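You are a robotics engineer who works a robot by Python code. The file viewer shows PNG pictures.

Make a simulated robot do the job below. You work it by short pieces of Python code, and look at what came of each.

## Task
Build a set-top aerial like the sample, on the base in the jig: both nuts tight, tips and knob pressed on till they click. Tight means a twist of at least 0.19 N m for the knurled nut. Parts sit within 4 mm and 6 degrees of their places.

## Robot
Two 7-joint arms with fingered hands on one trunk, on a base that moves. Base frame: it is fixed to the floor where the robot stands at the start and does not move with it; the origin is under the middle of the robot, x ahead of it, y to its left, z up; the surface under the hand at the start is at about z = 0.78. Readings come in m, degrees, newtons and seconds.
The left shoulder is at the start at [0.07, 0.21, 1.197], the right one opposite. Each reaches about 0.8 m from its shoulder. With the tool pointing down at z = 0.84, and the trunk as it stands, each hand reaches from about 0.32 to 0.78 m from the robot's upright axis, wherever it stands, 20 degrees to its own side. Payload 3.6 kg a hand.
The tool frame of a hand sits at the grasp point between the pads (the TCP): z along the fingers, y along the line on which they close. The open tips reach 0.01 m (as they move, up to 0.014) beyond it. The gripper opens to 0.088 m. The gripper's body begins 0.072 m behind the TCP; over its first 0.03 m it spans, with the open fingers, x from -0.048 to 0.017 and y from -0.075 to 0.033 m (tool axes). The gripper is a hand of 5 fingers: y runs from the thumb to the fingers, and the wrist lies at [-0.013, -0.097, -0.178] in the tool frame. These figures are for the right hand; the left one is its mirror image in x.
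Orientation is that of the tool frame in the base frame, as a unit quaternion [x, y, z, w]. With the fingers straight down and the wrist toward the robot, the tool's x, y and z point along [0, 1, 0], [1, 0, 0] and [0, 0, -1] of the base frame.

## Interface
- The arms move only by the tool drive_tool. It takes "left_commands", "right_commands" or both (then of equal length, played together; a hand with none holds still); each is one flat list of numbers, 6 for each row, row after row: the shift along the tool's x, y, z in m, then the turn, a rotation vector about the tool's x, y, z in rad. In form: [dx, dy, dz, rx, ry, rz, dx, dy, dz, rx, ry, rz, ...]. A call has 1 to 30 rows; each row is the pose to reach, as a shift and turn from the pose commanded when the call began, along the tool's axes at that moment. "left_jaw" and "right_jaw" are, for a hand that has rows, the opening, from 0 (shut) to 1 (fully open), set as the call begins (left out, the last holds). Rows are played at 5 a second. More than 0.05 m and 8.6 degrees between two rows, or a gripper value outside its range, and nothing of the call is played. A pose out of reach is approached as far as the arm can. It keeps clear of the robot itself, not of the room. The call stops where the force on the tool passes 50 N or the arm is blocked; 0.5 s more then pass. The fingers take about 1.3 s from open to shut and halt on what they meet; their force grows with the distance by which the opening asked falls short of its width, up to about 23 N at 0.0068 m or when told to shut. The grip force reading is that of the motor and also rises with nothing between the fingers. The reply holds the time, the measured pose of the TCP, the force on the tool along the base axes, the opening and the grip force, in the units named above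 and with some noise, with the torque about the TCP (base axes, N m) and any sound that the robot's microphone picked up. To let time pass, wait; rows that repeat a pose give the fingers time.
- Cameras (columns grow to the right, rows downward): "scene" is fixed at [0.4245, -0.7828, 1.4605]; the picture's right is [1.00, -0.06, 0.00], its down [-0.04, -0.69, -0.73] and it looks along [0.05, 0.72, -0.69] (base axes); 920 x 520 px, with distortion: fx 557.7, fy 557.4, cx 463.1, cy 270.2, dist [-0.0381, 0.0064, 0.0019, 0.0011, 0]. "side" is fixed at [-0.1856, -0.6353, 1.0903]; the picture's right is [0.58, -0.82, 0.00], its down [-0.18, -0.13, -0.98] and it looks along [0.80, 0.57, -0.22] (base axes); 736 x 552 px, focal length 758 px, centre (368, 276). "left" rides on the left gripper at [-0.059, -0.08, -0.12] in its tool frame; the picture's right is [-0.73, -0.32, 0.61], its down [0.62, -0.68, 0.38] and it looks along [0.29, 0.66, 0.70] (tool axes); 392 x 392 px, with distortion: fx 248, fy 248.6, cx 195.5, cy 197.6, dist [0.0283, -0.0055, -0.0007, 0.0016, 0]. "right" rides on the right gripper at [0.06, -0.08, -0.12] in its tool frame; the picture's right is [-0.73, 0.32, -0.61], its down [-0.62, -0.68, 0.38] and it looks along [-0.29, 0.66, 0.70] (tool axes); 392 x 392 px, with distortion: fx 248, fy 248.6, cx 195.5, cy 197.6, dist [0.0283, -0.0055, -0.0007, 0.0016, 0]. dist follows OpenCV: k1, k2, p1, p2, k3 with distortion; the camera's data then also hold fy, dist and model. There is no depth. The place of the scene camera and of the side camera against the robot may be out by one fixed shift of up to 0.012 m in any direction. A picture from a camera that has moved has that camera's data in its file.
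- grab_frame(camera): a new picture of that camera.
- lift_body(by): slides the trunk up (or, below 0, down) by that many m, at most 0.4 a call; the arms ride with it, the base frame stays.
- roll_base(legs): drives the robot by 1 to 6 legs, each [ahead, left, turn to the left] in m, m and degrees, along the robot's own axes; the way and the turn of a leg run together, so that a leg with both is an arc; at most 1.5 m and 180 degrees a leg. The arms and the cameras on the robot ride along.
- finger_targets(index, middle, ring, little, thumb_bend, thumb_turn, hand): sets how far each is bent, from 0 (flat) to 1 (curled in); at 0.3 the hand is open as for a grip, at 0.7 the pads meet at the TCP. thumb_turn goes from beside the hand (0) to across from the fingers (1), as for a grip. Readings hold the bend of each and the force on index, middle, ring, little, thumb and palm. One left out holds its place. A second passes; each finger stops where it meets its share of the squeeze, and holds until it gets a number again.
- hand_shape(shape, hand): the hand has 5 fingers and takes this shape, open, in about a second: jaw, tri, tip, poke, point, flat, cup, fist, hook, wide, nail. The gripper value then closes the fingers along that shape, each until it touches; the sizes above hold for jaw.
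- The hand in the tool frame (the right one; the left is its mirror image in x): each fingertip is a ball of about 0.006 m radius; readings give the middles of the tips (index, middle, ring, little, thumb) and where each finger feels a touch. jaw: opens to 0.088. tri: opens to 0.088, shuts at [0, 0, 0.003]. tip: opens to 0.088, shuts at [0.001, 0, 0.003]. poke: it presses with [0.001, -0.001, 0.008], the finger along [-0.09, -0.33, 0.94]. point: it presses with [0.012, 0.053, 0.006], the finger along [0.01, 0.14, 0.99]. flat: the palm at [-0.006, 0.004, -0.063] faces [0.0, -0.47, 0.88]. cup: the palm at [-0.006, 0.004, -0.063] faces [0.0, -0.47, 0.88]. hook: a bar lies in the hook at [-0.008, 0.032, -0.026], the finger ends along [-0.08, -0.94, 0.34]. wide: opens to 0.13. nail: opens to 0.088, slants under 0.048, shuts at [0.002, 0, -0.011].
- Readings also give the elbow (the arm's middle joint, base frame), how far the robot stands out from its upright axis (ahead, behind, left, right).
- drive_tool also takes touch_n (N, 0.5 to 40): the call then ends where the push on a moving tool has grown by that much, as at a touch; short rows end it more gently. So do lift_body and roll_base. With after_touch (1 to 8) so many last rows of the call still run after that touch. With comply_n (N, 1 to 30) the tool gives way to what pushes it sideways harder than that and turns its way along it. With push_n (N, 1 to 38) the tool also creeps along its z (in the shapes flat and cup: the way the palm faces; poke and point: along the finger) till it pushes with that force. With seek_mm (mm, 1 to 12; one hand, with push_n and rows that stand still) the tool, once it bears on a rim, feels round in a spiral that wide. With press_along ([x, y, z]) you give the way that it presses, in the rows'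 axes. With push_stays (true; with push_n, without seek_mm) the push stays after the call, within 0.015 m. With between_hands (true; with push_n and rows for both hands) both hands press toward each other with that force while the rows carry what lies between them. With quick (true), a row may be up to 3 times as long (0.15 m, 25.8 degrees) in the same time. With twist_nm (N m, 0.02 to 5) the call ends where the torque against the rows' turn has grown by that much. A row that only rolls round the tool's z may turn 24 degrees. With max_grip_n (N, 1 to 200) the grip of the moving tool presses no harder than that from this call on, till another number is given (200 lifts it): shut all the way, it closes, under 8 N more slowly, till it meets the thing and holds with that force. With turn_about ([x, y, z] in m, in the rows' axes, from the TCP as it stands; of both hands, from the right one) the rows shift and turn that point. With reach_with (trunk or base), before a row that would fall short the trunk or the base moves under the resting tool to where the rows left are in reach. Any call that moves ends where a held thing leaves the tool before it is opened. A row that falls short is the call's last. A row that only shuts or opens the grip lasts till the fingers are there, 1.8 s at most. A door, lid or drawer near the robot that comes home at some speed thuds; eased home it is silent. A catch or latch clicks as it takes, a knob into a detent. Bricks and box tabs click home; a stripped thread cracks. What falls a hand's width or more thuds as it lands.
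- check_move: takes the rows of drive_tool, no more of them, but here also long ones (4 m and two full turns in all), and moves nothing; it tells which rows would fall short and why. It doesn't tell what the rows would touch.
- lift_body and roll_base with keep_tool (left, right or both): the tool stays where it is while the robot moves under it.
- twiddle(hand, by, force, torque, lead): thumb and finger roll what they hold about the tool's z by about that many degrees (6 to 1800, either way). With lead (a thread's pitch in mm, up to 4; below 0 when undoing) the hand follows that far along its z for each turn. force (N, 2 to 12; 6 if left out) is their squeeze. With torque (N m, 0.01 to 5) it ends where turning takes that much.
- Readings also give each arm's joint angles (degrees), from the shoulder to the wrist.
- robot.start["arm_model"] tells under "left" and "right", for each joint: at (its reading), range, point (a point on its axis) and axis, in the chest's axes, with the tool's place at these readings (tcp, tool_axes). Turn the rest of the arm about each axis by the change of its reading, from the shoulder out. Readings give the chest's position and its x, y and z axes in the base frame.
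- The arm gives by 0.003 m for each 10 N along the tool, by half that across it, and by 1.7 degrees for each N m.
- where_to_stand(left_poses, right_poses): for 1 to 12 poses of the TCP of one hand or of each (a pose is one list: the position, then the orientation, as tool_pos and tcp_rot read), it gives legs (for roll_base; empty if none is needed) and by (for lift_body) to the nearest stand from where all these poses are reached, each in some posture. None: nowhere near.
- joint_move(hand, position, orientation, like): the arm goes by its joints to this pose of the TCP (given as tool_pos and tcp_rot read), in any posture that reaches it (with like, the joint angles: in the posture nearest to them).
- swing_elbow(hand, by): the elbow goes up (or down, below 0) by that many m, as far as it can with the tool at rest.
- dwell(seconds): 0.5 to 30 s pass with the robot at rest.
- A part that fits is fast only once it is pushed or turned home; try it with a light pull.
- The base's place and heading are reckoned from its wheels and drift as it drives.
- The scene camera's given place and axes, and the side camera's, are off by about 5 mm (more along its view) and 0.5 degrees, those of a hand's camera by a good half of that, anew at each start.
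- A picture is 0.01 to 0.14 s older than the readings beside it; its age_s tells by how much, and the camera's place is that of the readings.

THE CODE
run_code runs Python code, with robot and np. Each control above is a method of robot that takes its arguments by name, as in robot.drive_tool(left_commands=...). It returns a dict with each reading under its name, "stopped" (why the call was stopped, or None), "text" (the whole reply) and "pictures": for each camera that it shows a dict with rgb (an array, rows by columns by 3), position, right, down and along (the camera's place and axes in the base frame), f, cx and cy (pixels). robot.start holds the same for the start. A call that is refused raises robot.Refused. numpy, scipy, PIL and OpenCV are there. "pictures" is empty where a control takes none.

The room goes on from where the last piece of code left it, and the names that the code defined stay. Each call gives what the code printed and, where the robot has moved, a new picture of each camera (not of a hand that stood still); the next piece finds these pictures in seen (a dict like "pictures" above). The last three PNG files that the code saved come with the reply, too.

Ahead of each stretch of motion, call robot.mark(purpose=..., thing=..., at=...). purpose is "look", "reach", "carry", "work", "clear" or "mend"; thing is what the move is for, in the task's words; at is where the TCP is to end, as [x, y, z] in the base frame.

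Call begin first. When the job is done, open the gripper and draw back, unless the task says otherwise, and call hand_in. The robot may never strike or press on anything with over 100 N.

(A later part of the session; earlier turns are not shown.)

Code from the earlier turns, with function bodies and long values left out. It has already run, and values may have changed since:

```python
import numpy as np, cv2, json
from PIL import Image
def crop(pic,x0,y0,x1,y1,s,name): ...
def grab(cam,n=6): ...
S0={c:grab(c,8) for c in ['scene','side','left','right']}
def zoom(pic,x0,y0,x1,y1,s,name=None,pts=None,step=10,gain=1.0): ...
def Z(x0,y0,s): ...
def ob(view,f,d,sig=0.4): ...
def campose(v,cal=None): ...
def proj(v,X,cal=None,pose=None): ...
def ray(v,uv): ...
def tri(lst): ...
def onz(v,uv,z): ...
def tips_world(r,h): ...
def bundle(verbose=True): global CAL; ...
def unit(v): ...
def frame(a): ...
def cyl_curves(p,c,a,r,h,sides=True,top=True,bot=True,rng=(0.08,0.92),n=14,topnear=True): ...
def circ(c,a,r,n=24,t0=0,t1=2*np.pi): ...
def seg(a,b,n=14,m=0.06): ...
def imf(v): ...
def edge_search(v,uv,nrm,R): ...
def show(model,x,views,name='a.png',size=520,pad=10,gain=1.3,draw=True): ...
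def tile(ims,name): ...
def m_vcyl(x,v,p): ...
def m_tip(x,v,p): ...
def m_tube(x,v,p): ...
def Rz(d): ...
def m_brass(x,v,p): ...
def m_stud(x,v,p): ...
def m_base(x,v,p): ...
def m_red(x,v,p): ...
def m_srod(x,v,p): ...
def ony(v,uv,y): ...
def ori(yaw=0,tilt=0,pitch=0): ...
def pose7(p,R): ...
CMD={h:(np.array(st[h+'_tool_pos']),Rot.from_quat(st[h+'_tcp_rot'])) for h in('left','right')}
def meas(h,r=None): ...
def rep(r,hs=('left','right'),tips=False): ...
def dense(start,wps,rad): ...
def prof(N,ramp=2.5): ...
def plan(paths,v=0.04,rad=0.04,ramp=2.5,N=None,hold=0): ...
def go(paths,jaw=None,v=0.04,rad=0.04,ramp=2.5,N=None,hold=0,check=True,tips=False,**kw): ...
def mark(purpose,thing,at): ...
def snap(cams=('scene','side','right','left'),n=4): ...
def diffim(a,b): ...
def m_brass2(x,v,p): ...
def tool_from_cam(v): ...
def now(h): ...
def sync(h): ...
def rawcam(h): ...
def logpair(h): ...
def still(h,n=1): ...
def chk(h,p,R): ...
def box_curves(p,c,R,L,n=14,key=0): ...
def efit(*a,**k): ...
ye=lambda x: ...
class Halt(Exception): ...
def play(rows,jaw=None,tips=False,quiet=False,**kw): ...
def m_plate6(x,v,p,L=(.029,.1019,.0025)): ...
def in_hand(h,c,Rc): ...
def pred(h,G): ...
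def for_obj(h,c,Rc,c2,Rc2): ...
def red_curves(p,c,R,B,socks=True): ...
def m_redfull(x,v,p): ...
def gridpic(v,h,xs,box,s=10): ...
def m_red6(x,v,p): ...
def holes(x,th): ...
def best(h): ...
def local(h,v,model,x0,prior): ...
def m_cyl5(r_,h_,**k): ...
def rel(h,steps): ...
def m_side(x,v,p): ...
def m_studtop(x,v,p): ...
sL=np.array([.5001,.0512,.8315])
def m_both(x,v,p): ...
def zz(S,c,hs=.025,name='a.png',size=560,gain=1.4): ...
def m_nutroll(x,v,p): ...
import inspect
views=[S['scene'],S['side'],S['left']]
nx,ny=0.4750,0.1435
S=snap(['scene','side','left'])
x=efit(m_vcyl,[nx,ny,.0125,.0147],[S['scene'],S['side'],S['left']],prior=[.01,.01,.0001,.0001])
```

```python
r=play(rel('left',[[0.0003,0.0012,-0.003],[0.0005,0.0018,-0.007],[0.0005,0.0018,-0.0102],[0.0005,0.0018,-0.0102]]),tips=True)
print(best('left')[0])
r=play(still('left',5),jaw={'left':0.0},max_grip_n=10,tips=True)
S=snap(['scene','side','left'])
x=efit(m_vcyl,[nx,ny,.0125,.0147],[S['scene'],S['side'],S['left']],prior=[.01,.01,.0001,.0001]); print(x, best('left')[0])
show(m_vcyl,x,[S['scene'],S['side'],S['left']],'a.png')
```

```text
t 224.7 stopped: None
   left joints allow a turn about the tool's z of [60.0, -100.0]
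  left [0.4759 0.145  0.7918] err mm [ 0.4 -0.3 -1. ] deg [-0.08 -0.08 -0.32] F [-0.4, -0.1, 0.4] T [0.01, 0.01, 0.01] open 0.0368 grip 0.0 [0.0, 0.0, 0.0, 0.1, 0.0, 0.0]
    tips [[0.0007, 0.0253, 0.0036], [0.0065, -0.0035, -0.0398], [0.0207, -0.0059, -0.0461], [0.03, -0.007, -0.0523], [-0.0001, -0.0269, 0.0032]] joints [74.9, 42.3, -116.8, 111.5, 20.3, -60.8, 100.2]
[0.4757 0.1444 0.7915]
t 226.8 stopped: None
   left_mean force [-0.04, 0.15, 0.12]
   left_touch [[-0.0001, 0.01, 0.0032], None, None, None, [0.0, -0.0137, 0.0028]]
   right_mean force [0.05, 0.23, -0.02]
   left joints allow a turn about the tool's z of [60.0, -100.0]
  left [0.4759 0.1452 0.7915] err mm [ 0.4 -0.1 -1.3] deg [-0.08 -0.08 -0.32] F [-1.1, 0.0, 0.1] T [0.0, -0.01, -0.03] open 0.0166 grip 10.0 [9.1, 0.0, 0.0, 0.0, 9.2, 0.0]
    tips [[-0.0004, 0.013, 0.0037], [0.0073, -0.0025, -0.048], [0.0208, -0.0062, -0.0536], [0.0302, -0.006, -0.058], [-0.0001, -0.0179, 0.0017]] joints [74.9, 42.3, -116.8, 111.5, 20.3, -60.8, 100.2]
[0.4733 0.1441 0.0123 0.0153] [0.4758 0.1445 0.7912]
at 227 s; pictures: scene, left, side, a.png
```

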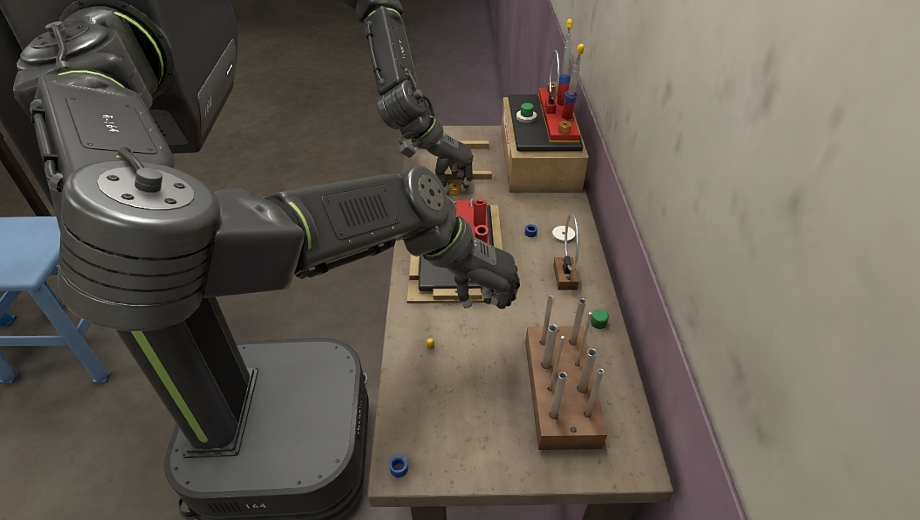

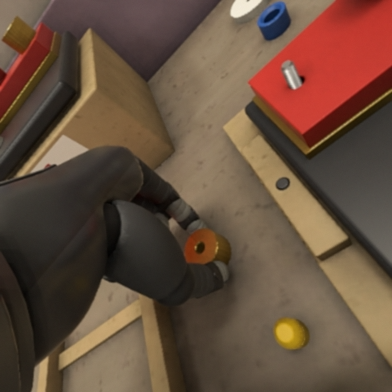

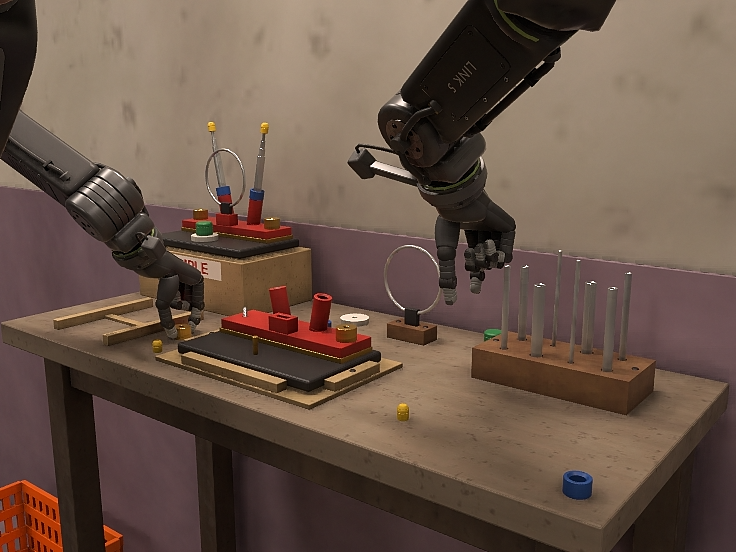

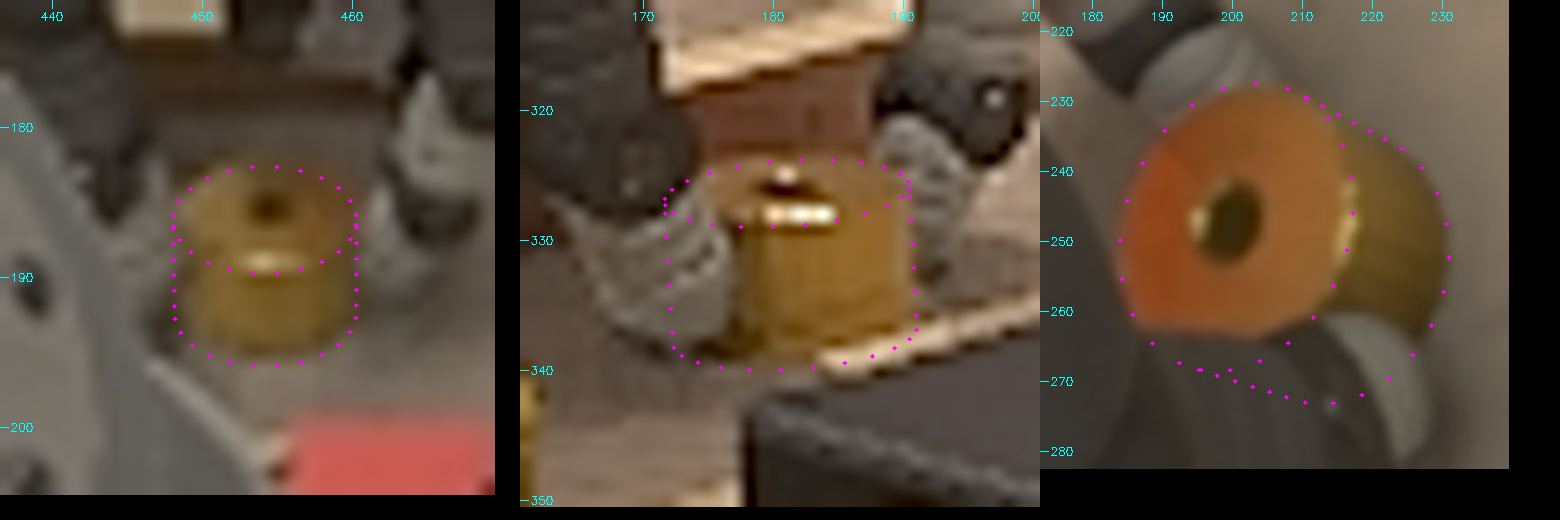

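```python
tgt=np.array([0.5026,0.0516,0.8465])
mark('carry','left knurled nut',tgt)
p0=CMD['left'][0]
r=go({'left':[(p0+[0,0,0.062],ori(0),0.03),(tgt+[0,0,0.010],ori(0),0.01),(tgt,ori(0))]},v=0.025,tips=True)
S=snap(['scene','side','left'])
pb=best('left')[0]
mN=m_cyl5(0.0124,0.0150)
x=efit(mN,[pb[0]-0.0025,pb[1]-0.0004,pb[2]-0.0106,0,0],[S['scene'],S['side'],S['left']],prior=[.003,.003,.003,.01,.01]); print(x, pb, sL)
show(mN,x,[S['scene'],S['side'],S['left']],'a.png',pad=16)
```

```text
t 229.2 stopped: None
   left_touch [[0.0003, 0.0104, 0.0036], None, None, None, [-0.0002, -0.0141, 0.0019]]
   left joints allow a turn about the tool's z of [60.0, -100.0]
  left [0.5019 0.0509 0.8478] err mm [-0.7 -0.7  1.3] deg [-0.08 -0.08 -0.24] F [-0.1, 0.9, -0.8] T [0.0, 0.01, 0.03] open 0.0166 grip 10.0 [9.1, 0.0, 0.1, 0.1, 9.0, 0.0]
    tips [[-0.0004, 0.013, 0.0037], [0.007, -0.0018, -0.0485], [0.0206, -0.0042, -0.0545], [0.0314, -0.0047, -0.06], [0.0005, -0.0164, 0.0021]] joints [81.3, 27.5, -112.1, 107.6, 33.7, -69.3, 99.8]
[ 0.4997  0.0508  0.8364  0.0022 -0.0034] [0.5021 0.0504 0.8474] [0.5001 0.0512 0.8315]
at 229 s; pictures: scene, left, side, a.png
```

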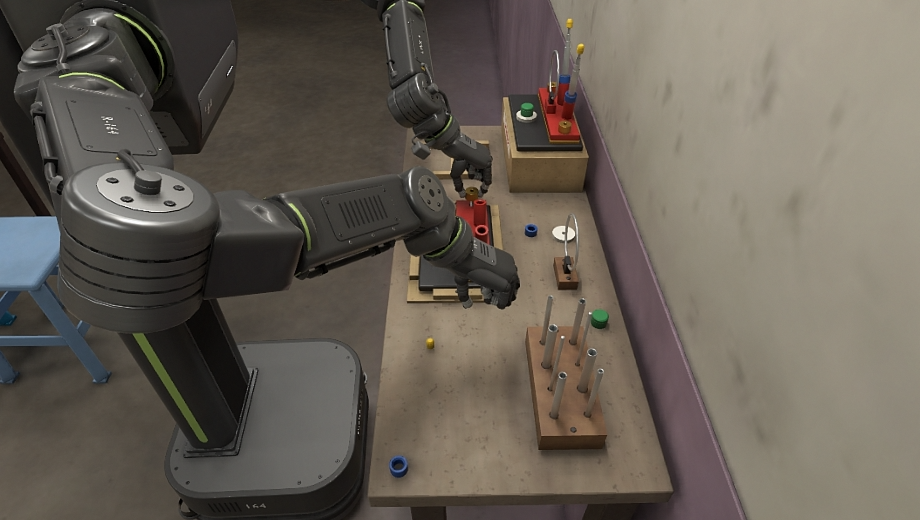

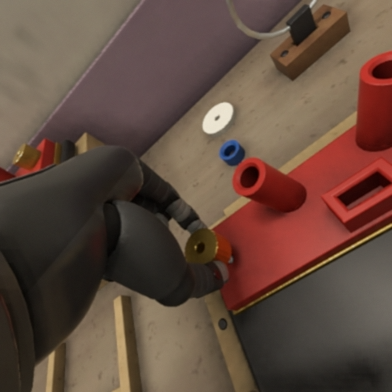

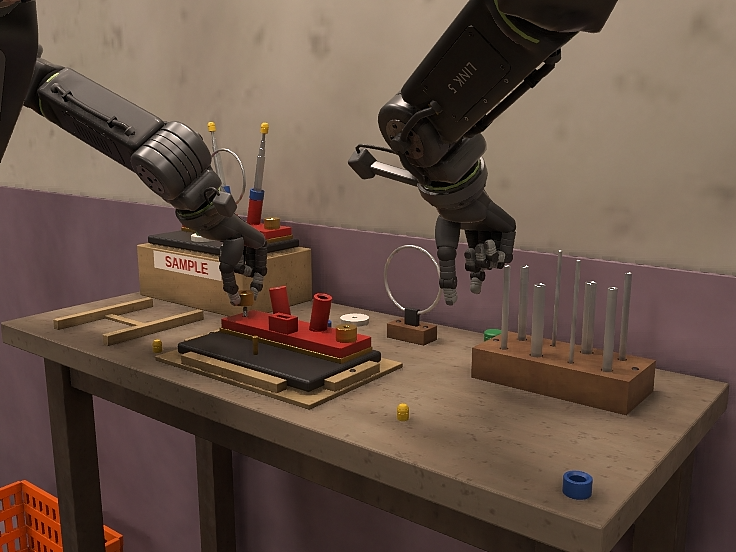

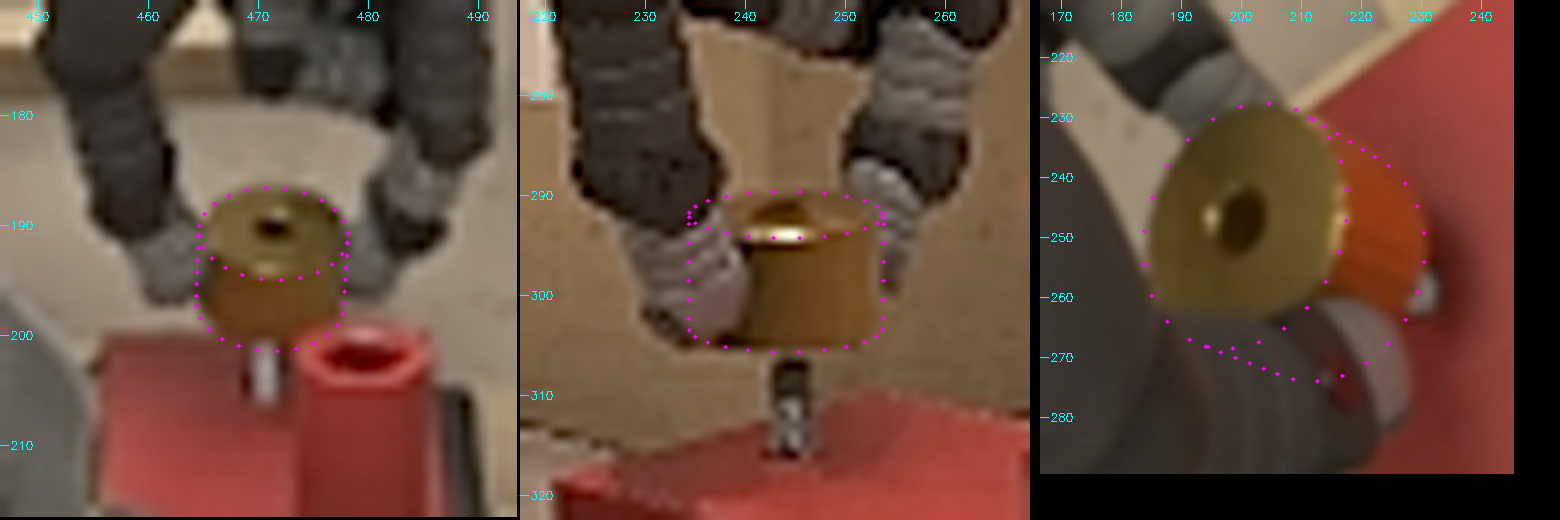

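```python
mark('carry','left knurled nut',[0.5026,0.0516,0.835])
steps=[[0.0003,0.0002,-d] for d in (0.003,0.006,0.008,0.010,0.0115,0.013,0.0145,0.016)]
r=play(rel('left',steps),touch_n=3,tips=True)
S=snap(['scene','side','left'])
pb=best('left')[0]
x=efit(mN,[pb[0]-0.0025,pb[1]+0.0004,pb[2]-0.011,0,0],[S['scene'],S['side'],S['left']],prior=[.003,.003,.003,.01,.01]); print(x, pb, sL)
show(mN,x,[S['scene'],S['side'],S['left']],'a.png',pad=16)
```

```text
t 231.2 stopped: stopped in row 8 (left hand): the force on the tool changed by as much as was asked; the commanded pose now lies on the row's line, as far along as the tool got
   left_touch [[0.0001, 0.0098, 0.0043], None, None, None, [0.0007, -0.0141, 0.0015]]
   left joints allow a turn about the tool's z of [60.0, -100.0]
   stopped in row 8 (left hand) the force on the tool changed by as much as was asked; the commanded pose now lies on the row's line, as far along as the tool got
  left [0.5025 0.0513 0.8356] err mm [-0.4 -0.5  5.1] deg [-0.08 -0.24 -0.24] F [-0.7, -0.6, 0.9] T [0.01, 0.02, -0.01] open 0.0167 grip 9.1 [9.5, 0.1, 0.1, 0.1, 9.7, 0.0]
    tips [[-0.0004, 0.013, 0.0037], [0.007, -0.0018, -0.0485], [0.0206, -0.0042, -0.0545], [0.0314, -0.0047, -0.06], [0.0008, -0.0174, 0.0021]] joints [79.7, 27.1, -112.3, 106.1, 32.2, -68.6, 99.9]
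[ 0.4999  0.0519  0.8232  0.008  -0.0007] [0.5022 0.0511 0.8353] [0.5001 0.0512 0.8315]
at 231 s; pictures: scene, left, side, a.png
```

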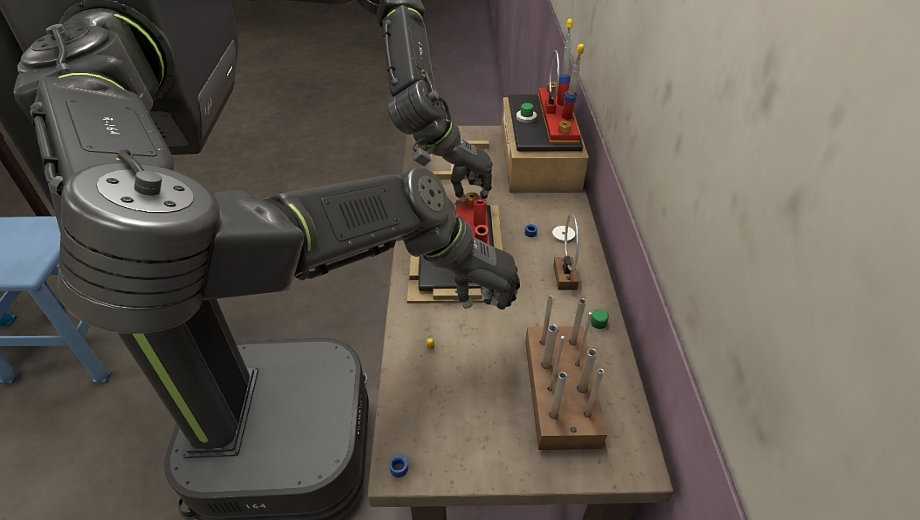

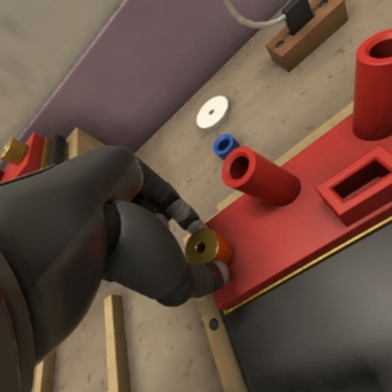

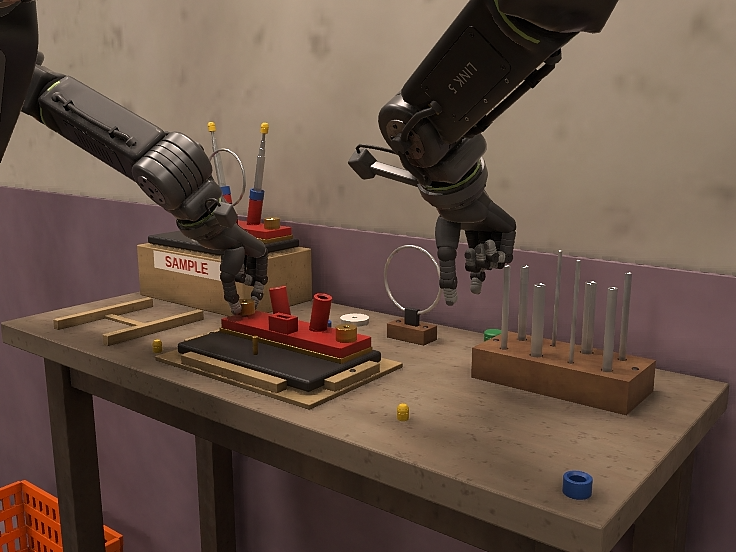

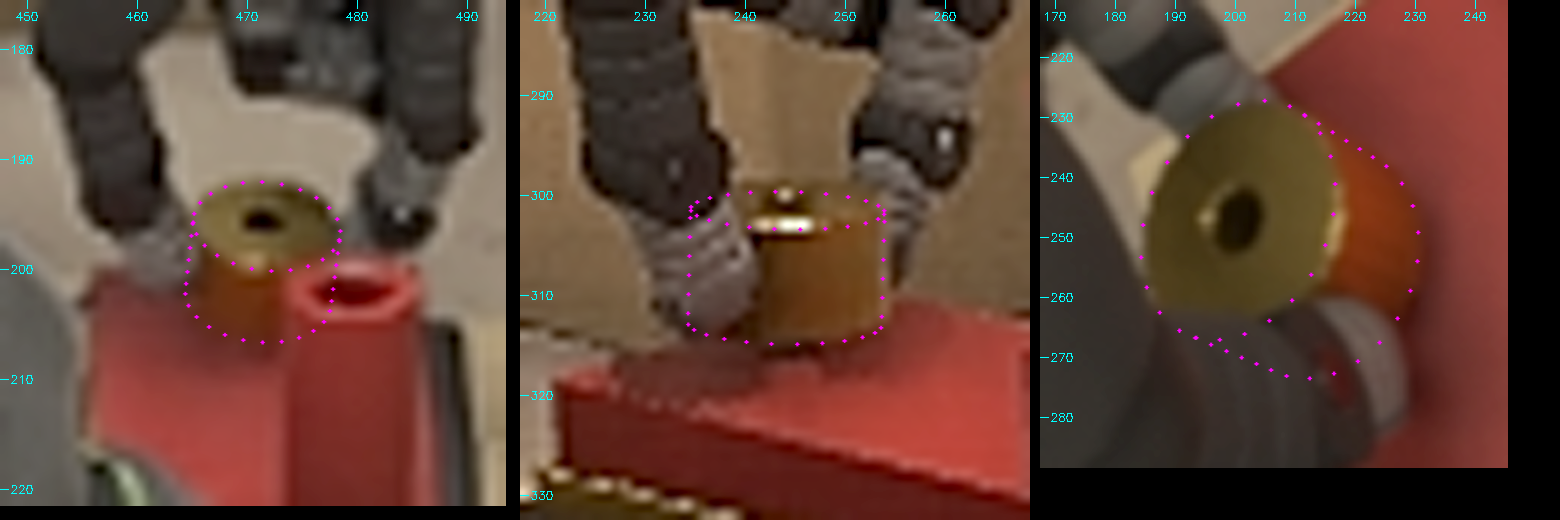

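```python
mark('work','left knurled nut',[0.5025,0.0513,0.833])
r=robot.twiddle(hand='left',by=1300,force=7,torque=0.1,lead=0.8)
print(r['text'][:900]); rep(r,['left'],True); CMD['left']=meas('left')
S=snap(['scene','side','left'])
pb=best('left')[0]
x=efit(mN,[0.5,0.0515,0.820,0,0],[S['scene'],S['side'],S['left']],prior=[.003,.003,.003,.002,.002]); print(x, pb, sL)
show(mN,x,[S['scene'],S['side'],S['left']],'a.png',pad=16)
```

```text
time_s: 290.5
left_tool_pos: [0.5022, 0.0521, 0.832]
left_tcp_rot: [0.709, 0.706, 0.0, 0.001]
left_wrist_force: [0.3, 0.5, -0.4]
left_wrist_torque: [0.02, 0.0, -0.04]
left_opening: 0.0178
left_finger_force: 0.0
left_shape: tip
left_bend: [0.6, 0.96, 0.97, 0.98, 0.65, 1.0]
left_finger forces: [0.1, 0.1, 0.1, 0.0, 0.1, 0.1]
left_fingertips: [[-0.0092, 0.0153, 0.0043], [0.0076, -0.0021, -0.0433], [0.0211, -0.005, -0.0496], [0.0305, -0.0063, -0.0543], [0.0092, -0.0192, 0.0023]]
left_joint angles: [79.4, 27.1, -112.4, 105.9, 31.9, -68.3, 100.0]
left_elbow: [0.347, 0.3266, 1.1325]
right_tool_pos: [0.4986, -0.2683, 0.8986]
right_tcp_rot: [0.709, 0.705, 0.002, -0.001]
right_wrist_force: [0.1, 0.5, -0.8]
right_wrist_torque: [-0.04, 0.04, -0.02]
right_opening: 0.0406
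right_finger_force: 0.0
right_shape: tip
right_bend: [0.52, 0.93, 0.95, 0.96, 0.5, 1.0]
right_finger forces: [0.1, 0.0, 0.0, 0.0, 0.
t 290.5 stopped: None
   fingers rolled 1063.0
   strokes 30
  left [0.5022 0.0521 0.832 ] err mm [-0.3  0.8 -3.6] deg [ 0.    0.16 -0.  ] F [0.3, 0.5, -0.4] T [0.02, 0.0, -0.04] open 0.0178 grip 0.0 [0.1, 0.1, 0.1, 0.0, 0.1, 0.1]
    tips [[-0.0092, 0.0153, 0.0043], [0.0076, -0.0021, -0.0433], [0.0211, -0.005, -0.0496], [0.0305, -0.0063, -0.0543], [0.0092, -0.0192, 0.0023]] joints [79.4, 27.1, -112.4, 105.9, 31.9, -68.3, 100.0]
[ 0.5009  0.0499  0.8205  0.0007 -0.0013] [0.5026 0.0512 0.8325] [0.5001 0.0512 0.8315]
at 291 s; pictures: scene, left, side, a.png
```

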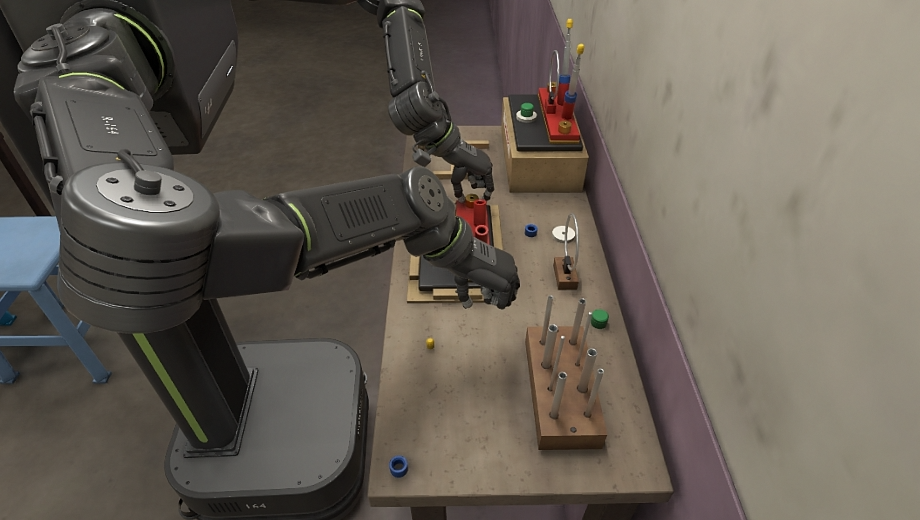

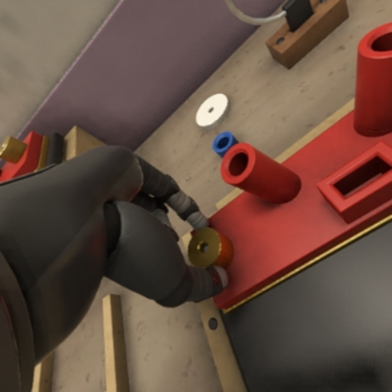

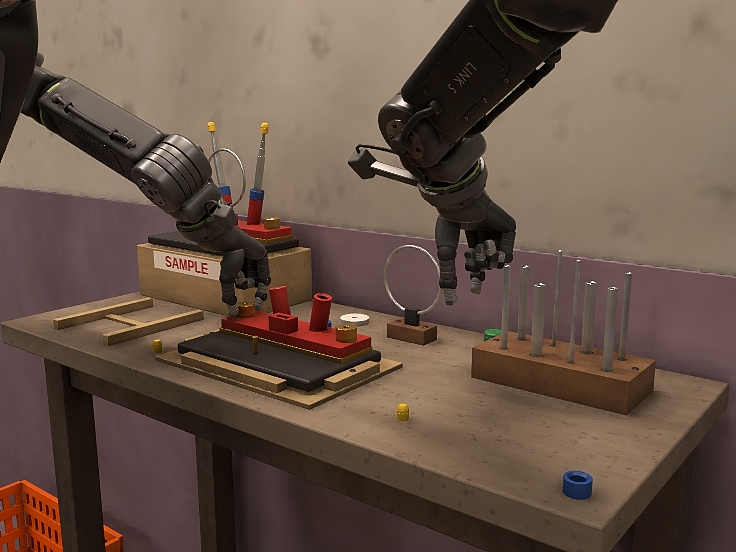

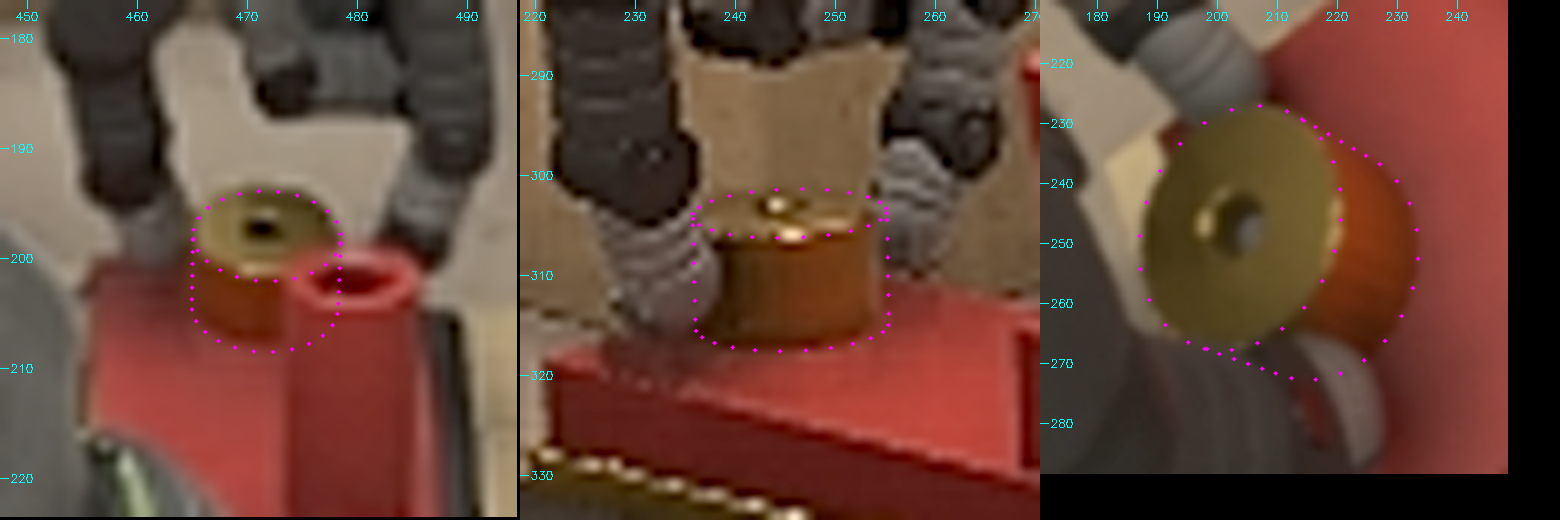

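```python
r=robot.twiddle(hand='left',by=420,force=7,torque=0.1)
rep(r,['left'],True); CMD['left']=meas('left')
print([l for l in r['text'].split('\n') if not l.startswith(('left_','right_'))])
S=snap(['scene','side','left'])
pb=best('left')[0]
x=efit(mN,[0.5,0.0515,0.820,0,0],[S['scene'],S['side'],S['left']],prior=[.003,.003,.003,.002,.002]); print(x, pb, sL)
show(mN,x,[S['scene'],S['side'],S['left']],'a.png',pad=16)
```

```text
t 316.7 stopped: the twist at the wrist rose to the torque asked for
   fingers rolled 187.0
   strokes 6
  left [0.5022 0.0512 0.8322] err mm [ 0.  -0.9  0.2] deg [ 0.24  0.08 -0.65] F [-0.1, 1.4, 1.2] T [0.0, 0.01, 0.03] open 0.0402 grip 0.0 [0.0, 0.1, 0.0, 0.0, 0.0, 0.1]
    tips [[-0.0002, 0.0254, 0.003], [0.008, -0.0024, -0.0398], [0.021, -0.0053, -0.0454], [0.0314, -0.0076, -0.0522], [0.0002, -0.0272, 0.0029]] joints [78.5, 27.5, -111.3, 105.9, 31.6, -68.5, 98.5]
['time_s: 316.7', 'trunk travel left (down, up): [-0.732, 0.208]', 'robot x, y, heading: [-0.0004, 0.0036, -0.3]', 'stands out: [0.546, 0.267, 0.395, 0.554]', 'chest position: [0.0033, -0.002, 1.1963]', 'chest axes: [[1.0, 0.0, -0.0028], [0.0, 1.0, 0.0009], [0.0028, -0.0009, 1.0]]', 'fingers rolled: 187.0', 'strokes: 6', 'stopped: the twist at the wrist rose to the torque asked for']
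[ 0.5012  0.0512  0.8203  0.0005 -0.0026] [0.5023 0.0512 0.8325] [0.5001 0.0512 0.8315]
at 317 s; pictures: scene, left, side, a.png
```

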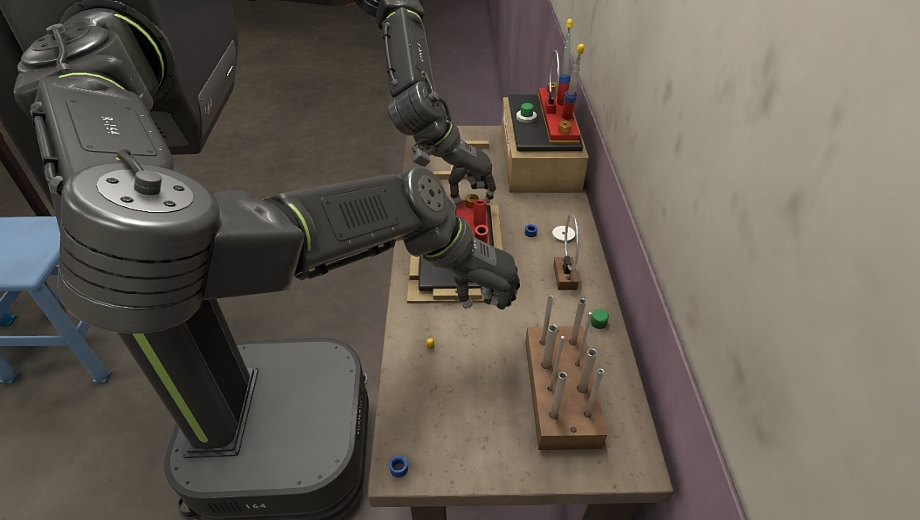

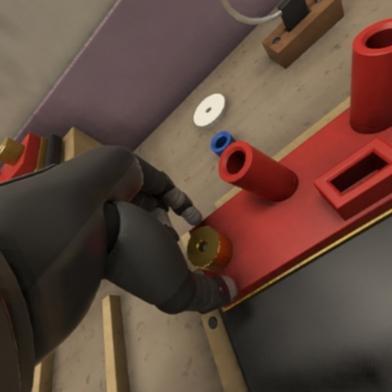

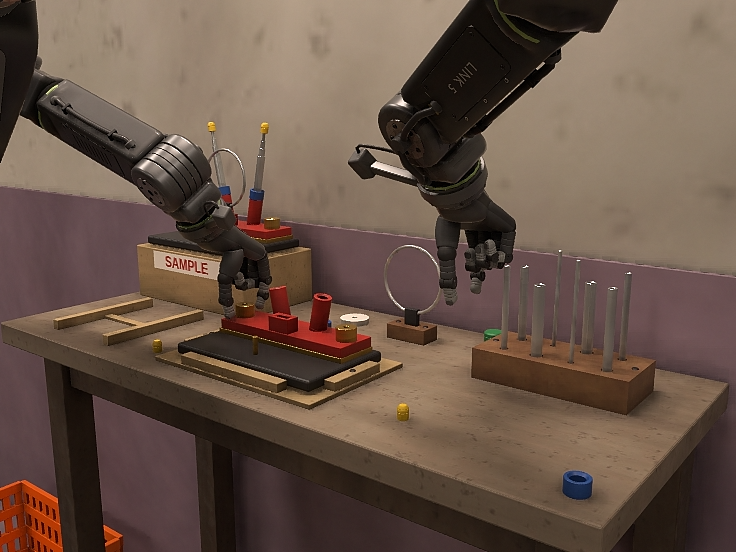

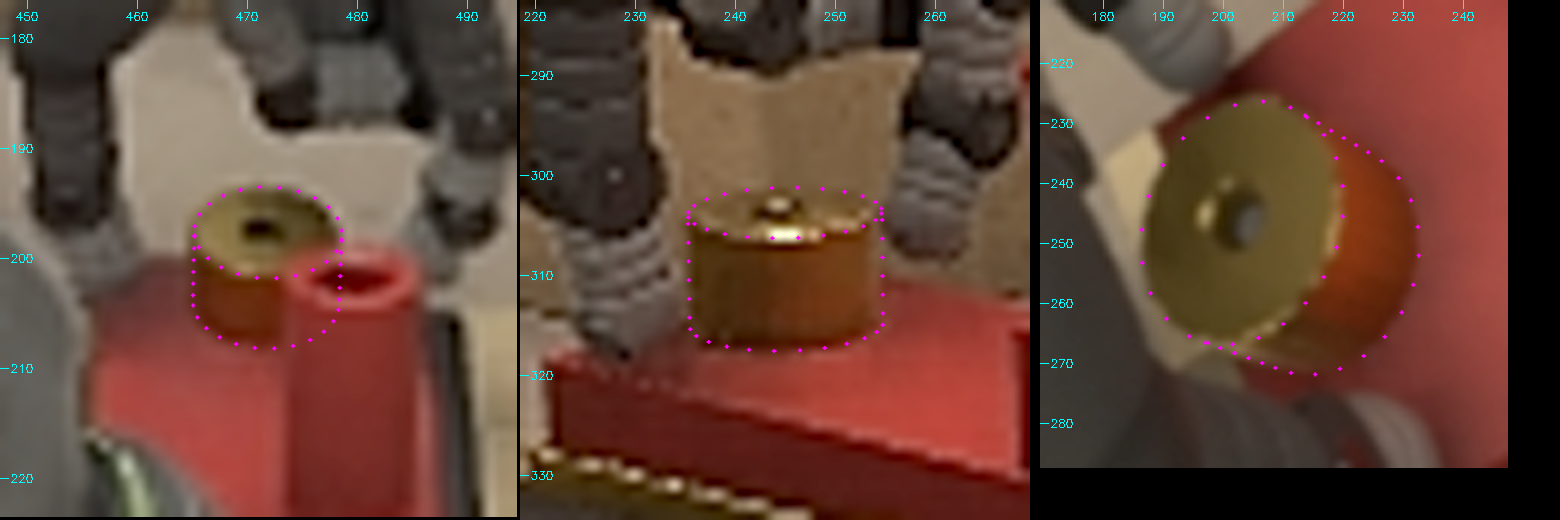

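```python
mark('work','left knurled nut',[0.5022,0.0512,0.832])
r=play(still('left',5),jaw={'left':0.0},max_grip_n=200,tips=True)
rows={'left':np.array([[0,0,0,0,0,np.radians(2.5*k)] for k in range(1,15)])}
r=play(rows,twist_nm=0.26,tips=True)
print([l for l in r['text'].split('\n') if not l.startswith(('right_'))])
print(np.degrees((ori(0).inv()*meas('left')[1]).as_rotvec()))
```

```text
t 319.0 stopped: None
   left_mean force [-0.53, -0.31, 0.19]
   left_touch [[0.0, 0.0118, 0.0032], None, None, None, [0.0004, -0.012, 0.0021]]
   right_mean force [-0.04, 0.22, 0.04]
   left joints allow a turn about the tool's z of [60.0, -100.0]
  left [0.5021 0.0509 0.8319] err mm [-0.1 -0.3 -0.3] deg [0.   0.16 0.  ] F [-0.9, -1.3, 0.6] T [0.01, 0.03, -0.05] open 0.0149 grip 22.7 [21.6, 0.0, 0.0, 0.1, 23.1, 0.0]
    tips [[0.0003, 0.0128, 0.0024], [0.0066, -0.0028, -0.0476], [0.0205, -0.0063, -0.0528], [0.0315, -0.0067, -0.058], [0.0, -0.016, 0.0022]] joints [78.4, 27.5, -111.3, 105.8, 31.6, -68.4, 98.5]
t 324.1 stopped: stopped in row 14 (left hand): the torque grew by the amount asked; the commanded pose is now the measured one
   left_touch [[-0.0006, 0.0107, 0.0033], None, None, None, [-0.0011, -0.0132, 0.002]]
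   left joints allow a turn about the tool's z of [20.0, -140.0]
   stopped in row 14 (left hand) the torque grew by the amount asked; the commanded pose is now the measured one
  left [0.5027 0.0512 0.8324] err mm [0.5 0.  0.2] deg [0.04 0.1  1.58] F [-3.0, -2.2, 0.6] T [0.01, 0.02, 0.26] open 0.0147 grip 23.2 [23.0, 0.0, 0.1, 0.1, 25.2, 0.1]
    tips [[0.0003, 0.0128, 0.0024], [0.0068, -0.0016, -0.0499], [0.0215, -0.0038, -0.0553], [0.0311, -0.0041, -0.0592], [-0.0021, -0.0166, 0.0018]] joints [85.2, 32.3, -119.5, 104.1, 36.3, -38.5, 69.5]
['time_s: 324.1', 'left_tool_pos: [0.5027, 0.0512, 0.8324]', 'left_tcp_rot: [0.884, 0.467, 0.0, -0.002]', 'left_wrist_force: [-3.0, -2.2, 0.6]', 'left_wrist_torque: [0.01, 0.02, 0.26]', 'left_opening: 0.0147', 'left_finger_force: 23.2', 'left_shape: tip', 'left_bend: [0.63, 1.0, 1.0, 1.0, 0.61, 1.0]', 'left_finger forces: [23.0, 0.0, 0.1, 0.1, 25.2, 0.1]', 'left_fingertips: [[0.0003, 0.0128, 0.0024], [0.0068, -0.0016, -0.0499], [0.0215, -0.0038, -0.0553], [0.0311, -0.0041, -0.0592], [-0.0021, -0.0166, 0.0018]]', 'left_touch: [[-0.0006, 0.0107, 0.0033], -, -, -, [-0.0011, -0.0132, 0.002]]', 'left_joint angles: [85.2, 32.3, -119.5, 104.1, 36.3, -38.5, 69.5]', 'left_elbow: [0.3418, 0.3527, 1.1599]', "left joints allow a turn about the tool's z of: [20.0, -140.0]", 'trunk travel left (down, up): [-0.735, 0.205]', 'robot x, y, heading: [-0.0004, 0.0036, -0.3]', 'stands out: [0.548, 0.267, 0.425, 0.554]', 'chest position: [0.0026, -0.0015, 1.1987]', 'chest axes: [[1.0, 0.0, -0.0027], [0.0, 1.0, 0.0009], [0.0027, -0.0009, 1.0]]', 'stopped in row 14 (left hand): the torque grew by the amount asked; the commanded pose is now the measured one']
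[ 0.1645  0.1645 34.3067]
at 324 s; pictures: scene, left, side
```

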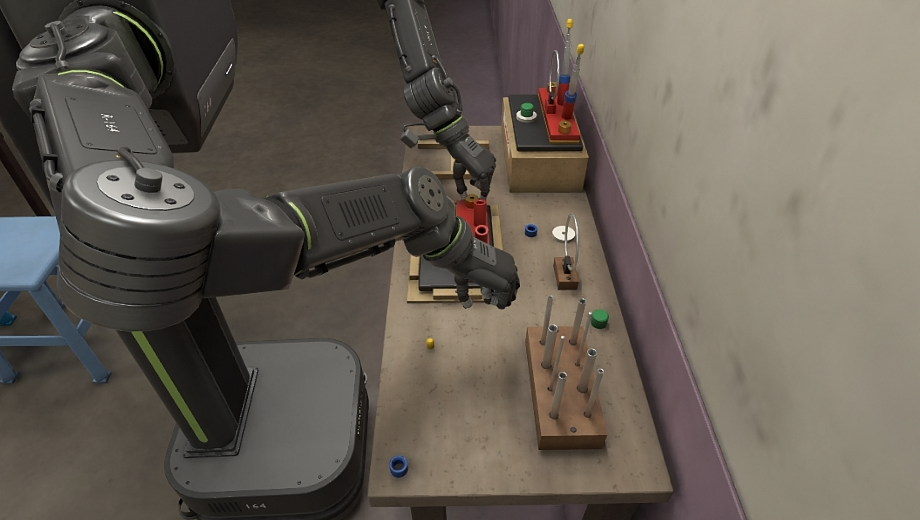

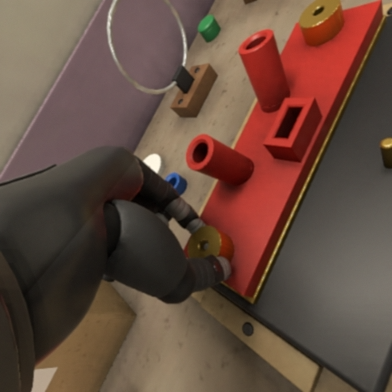

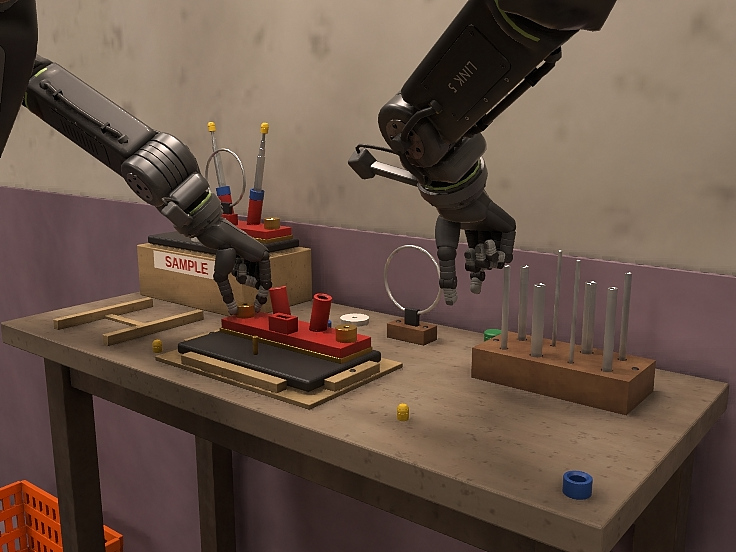

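```python
Sold=S
S=snap(['scene','side','left','right'])
xd=efit(m_vcyl,[0.6683,-0.0019,0.021,0.007],[S['scene'],S['side'],Sold['left'],S0['scene'],S0['side']],prior=[.003,.003,.002,.003]); print('dial',xd)
show(m_vcyl,xd,[S['scene'],S['side'],Sold['left']],'a.png',pad=8,draw=False)
xk=efit(m_vcyl,[0.683,-0.215,0.013,0.0175],[S['scene'],S['left'],S['right']],prior=[.003,.003,.002,.003]); print('knob',xk)
show(m_vcyl,xk,[S['scene'],S['left'],S['right']],'b.png',pad=8,draw=False)
Image.fromarray(np.clip(S['right']['rgb'],0,255).astype(np.uint8)).resize((784,784),Image.BICUBIC).save('c.png')
```

```text
dial [ 0.6679 -0.0021  0.0207  0.0073]
knob [ 0.6838 -0.2145  0.0129  0.0167]
at 324 s; pictures: a.png, b.png, c.png
```

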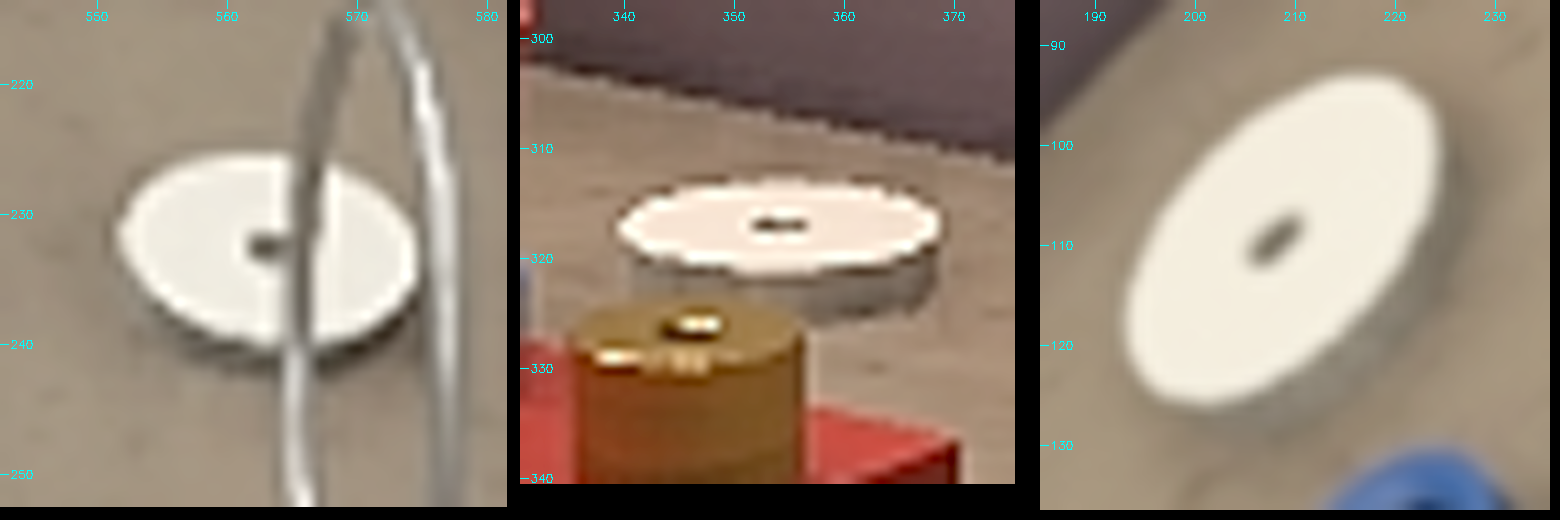

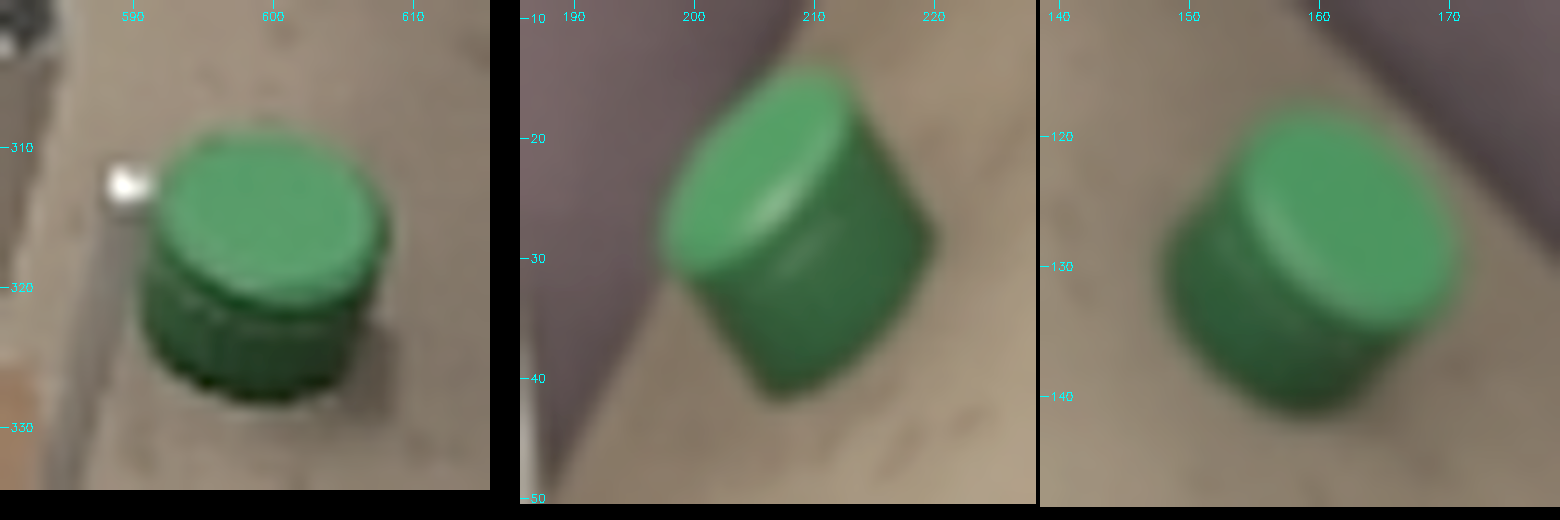

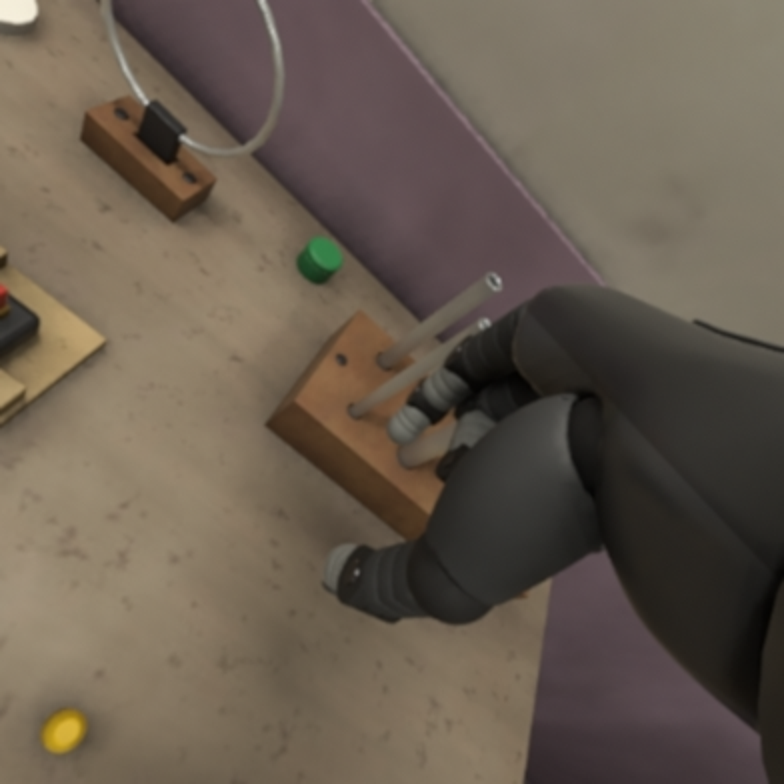

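```python
chk('left',[0.668,-0.002,0.78],ori(-45))
chk('left',[0.4323,-0.0303,0.80],ori(-60))
mark('clear','left knurled nut',[0.5027,0.0512,0.832])
r=robot.hand_shape(shape='nail',hand='left'); rep(r,['left'],True); CMD['left']=meas('left')
tgt=np.array([0.6679,-0.0021,0.7935])
mark('reach','white dial',tgt)
p0,R_=CMD['left']
r=go({'left':[(p0+[0.003,0.003,0.04],ori(-35),0.025),(np.array([0.660,0.002,0.850]),ori(-45),0.04),(tgt,ori(-45))]},jaw={'left':0.052},v=0.035,tips=True)
S=snap(['scene','side','left'])
xd=efit(m_vcyl,[0.668,-0.002,0.0207,0.0073],[S['left']],prior=[.003,.003,.0002,.0002]); print('dial',xd,now('left')[0],best('left')[0])
show(m_vcyl,xd,[S['scene'],S['side'],S['left']],'a.png',pad=16)
```

```text
[ 0.668 -0.002  0.78 ] every row is in reach
[ 0.432 -0.03   0.8  ] every row is in reach
t 324.9 stopped: None
  left [0.5022 0.0532 0.8332] err mm [-0.5  2.   0.8] deg [-0.    0.   -0.26] F [0.0, -0.4, 0.3] T [-0.04, 0.02, -0.03] open 0.0797 grip 0.2 [0.1, 0.0, 0.0, 0.0, 0.0, 0.0]
    tips [[0.0003, 0.0475, 0.0022], [0.0076, -0.0027, -0.0414], [0.0213, -0.0062, -0.0479], [0.0299, -0.0074, -0.0538], [0.0012, -0.0491, 0.0027]] joints [85.4, 32.3, -119.6, 104.1, 36.7, -38.1, 69.1]
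t 328.1 stopped: None
   left joints allow a turn about the tool's z of [0.0, 0.0]
  left [ 0.6704 -0.007   0.7932] err mm [ 2.5 -4.9 -0.3] deg [-0.06 -0.15 -0.08] F [-0.9, 0.5, 0.2] T [0.01, 0.01, -0.02] open 0.0513 grip 0.1 [0.0, 0.1, 0.0, 0.0, 0.0, 0.1]
    tips [[-0.0003, 0.0322, -0.0081], [0.0069, -0.0029, -0.04], [0.0214, -0.0063, -0.0471], [0.031, -0.0065, -0.0517], [0.0011, -0.0334, -0.0089]] joints [68.3, -5.3, -98.2, 16.8, 111.9, -34.4, -36.3]
dial [ 0.6654 -0.0017  0.0207  0.0073] [ 0.6691 -0.0068  0.7907] [ 0.6697 -0.0069  0.792 ]
at 328 s; pictures: scene, left, side, a.png
```

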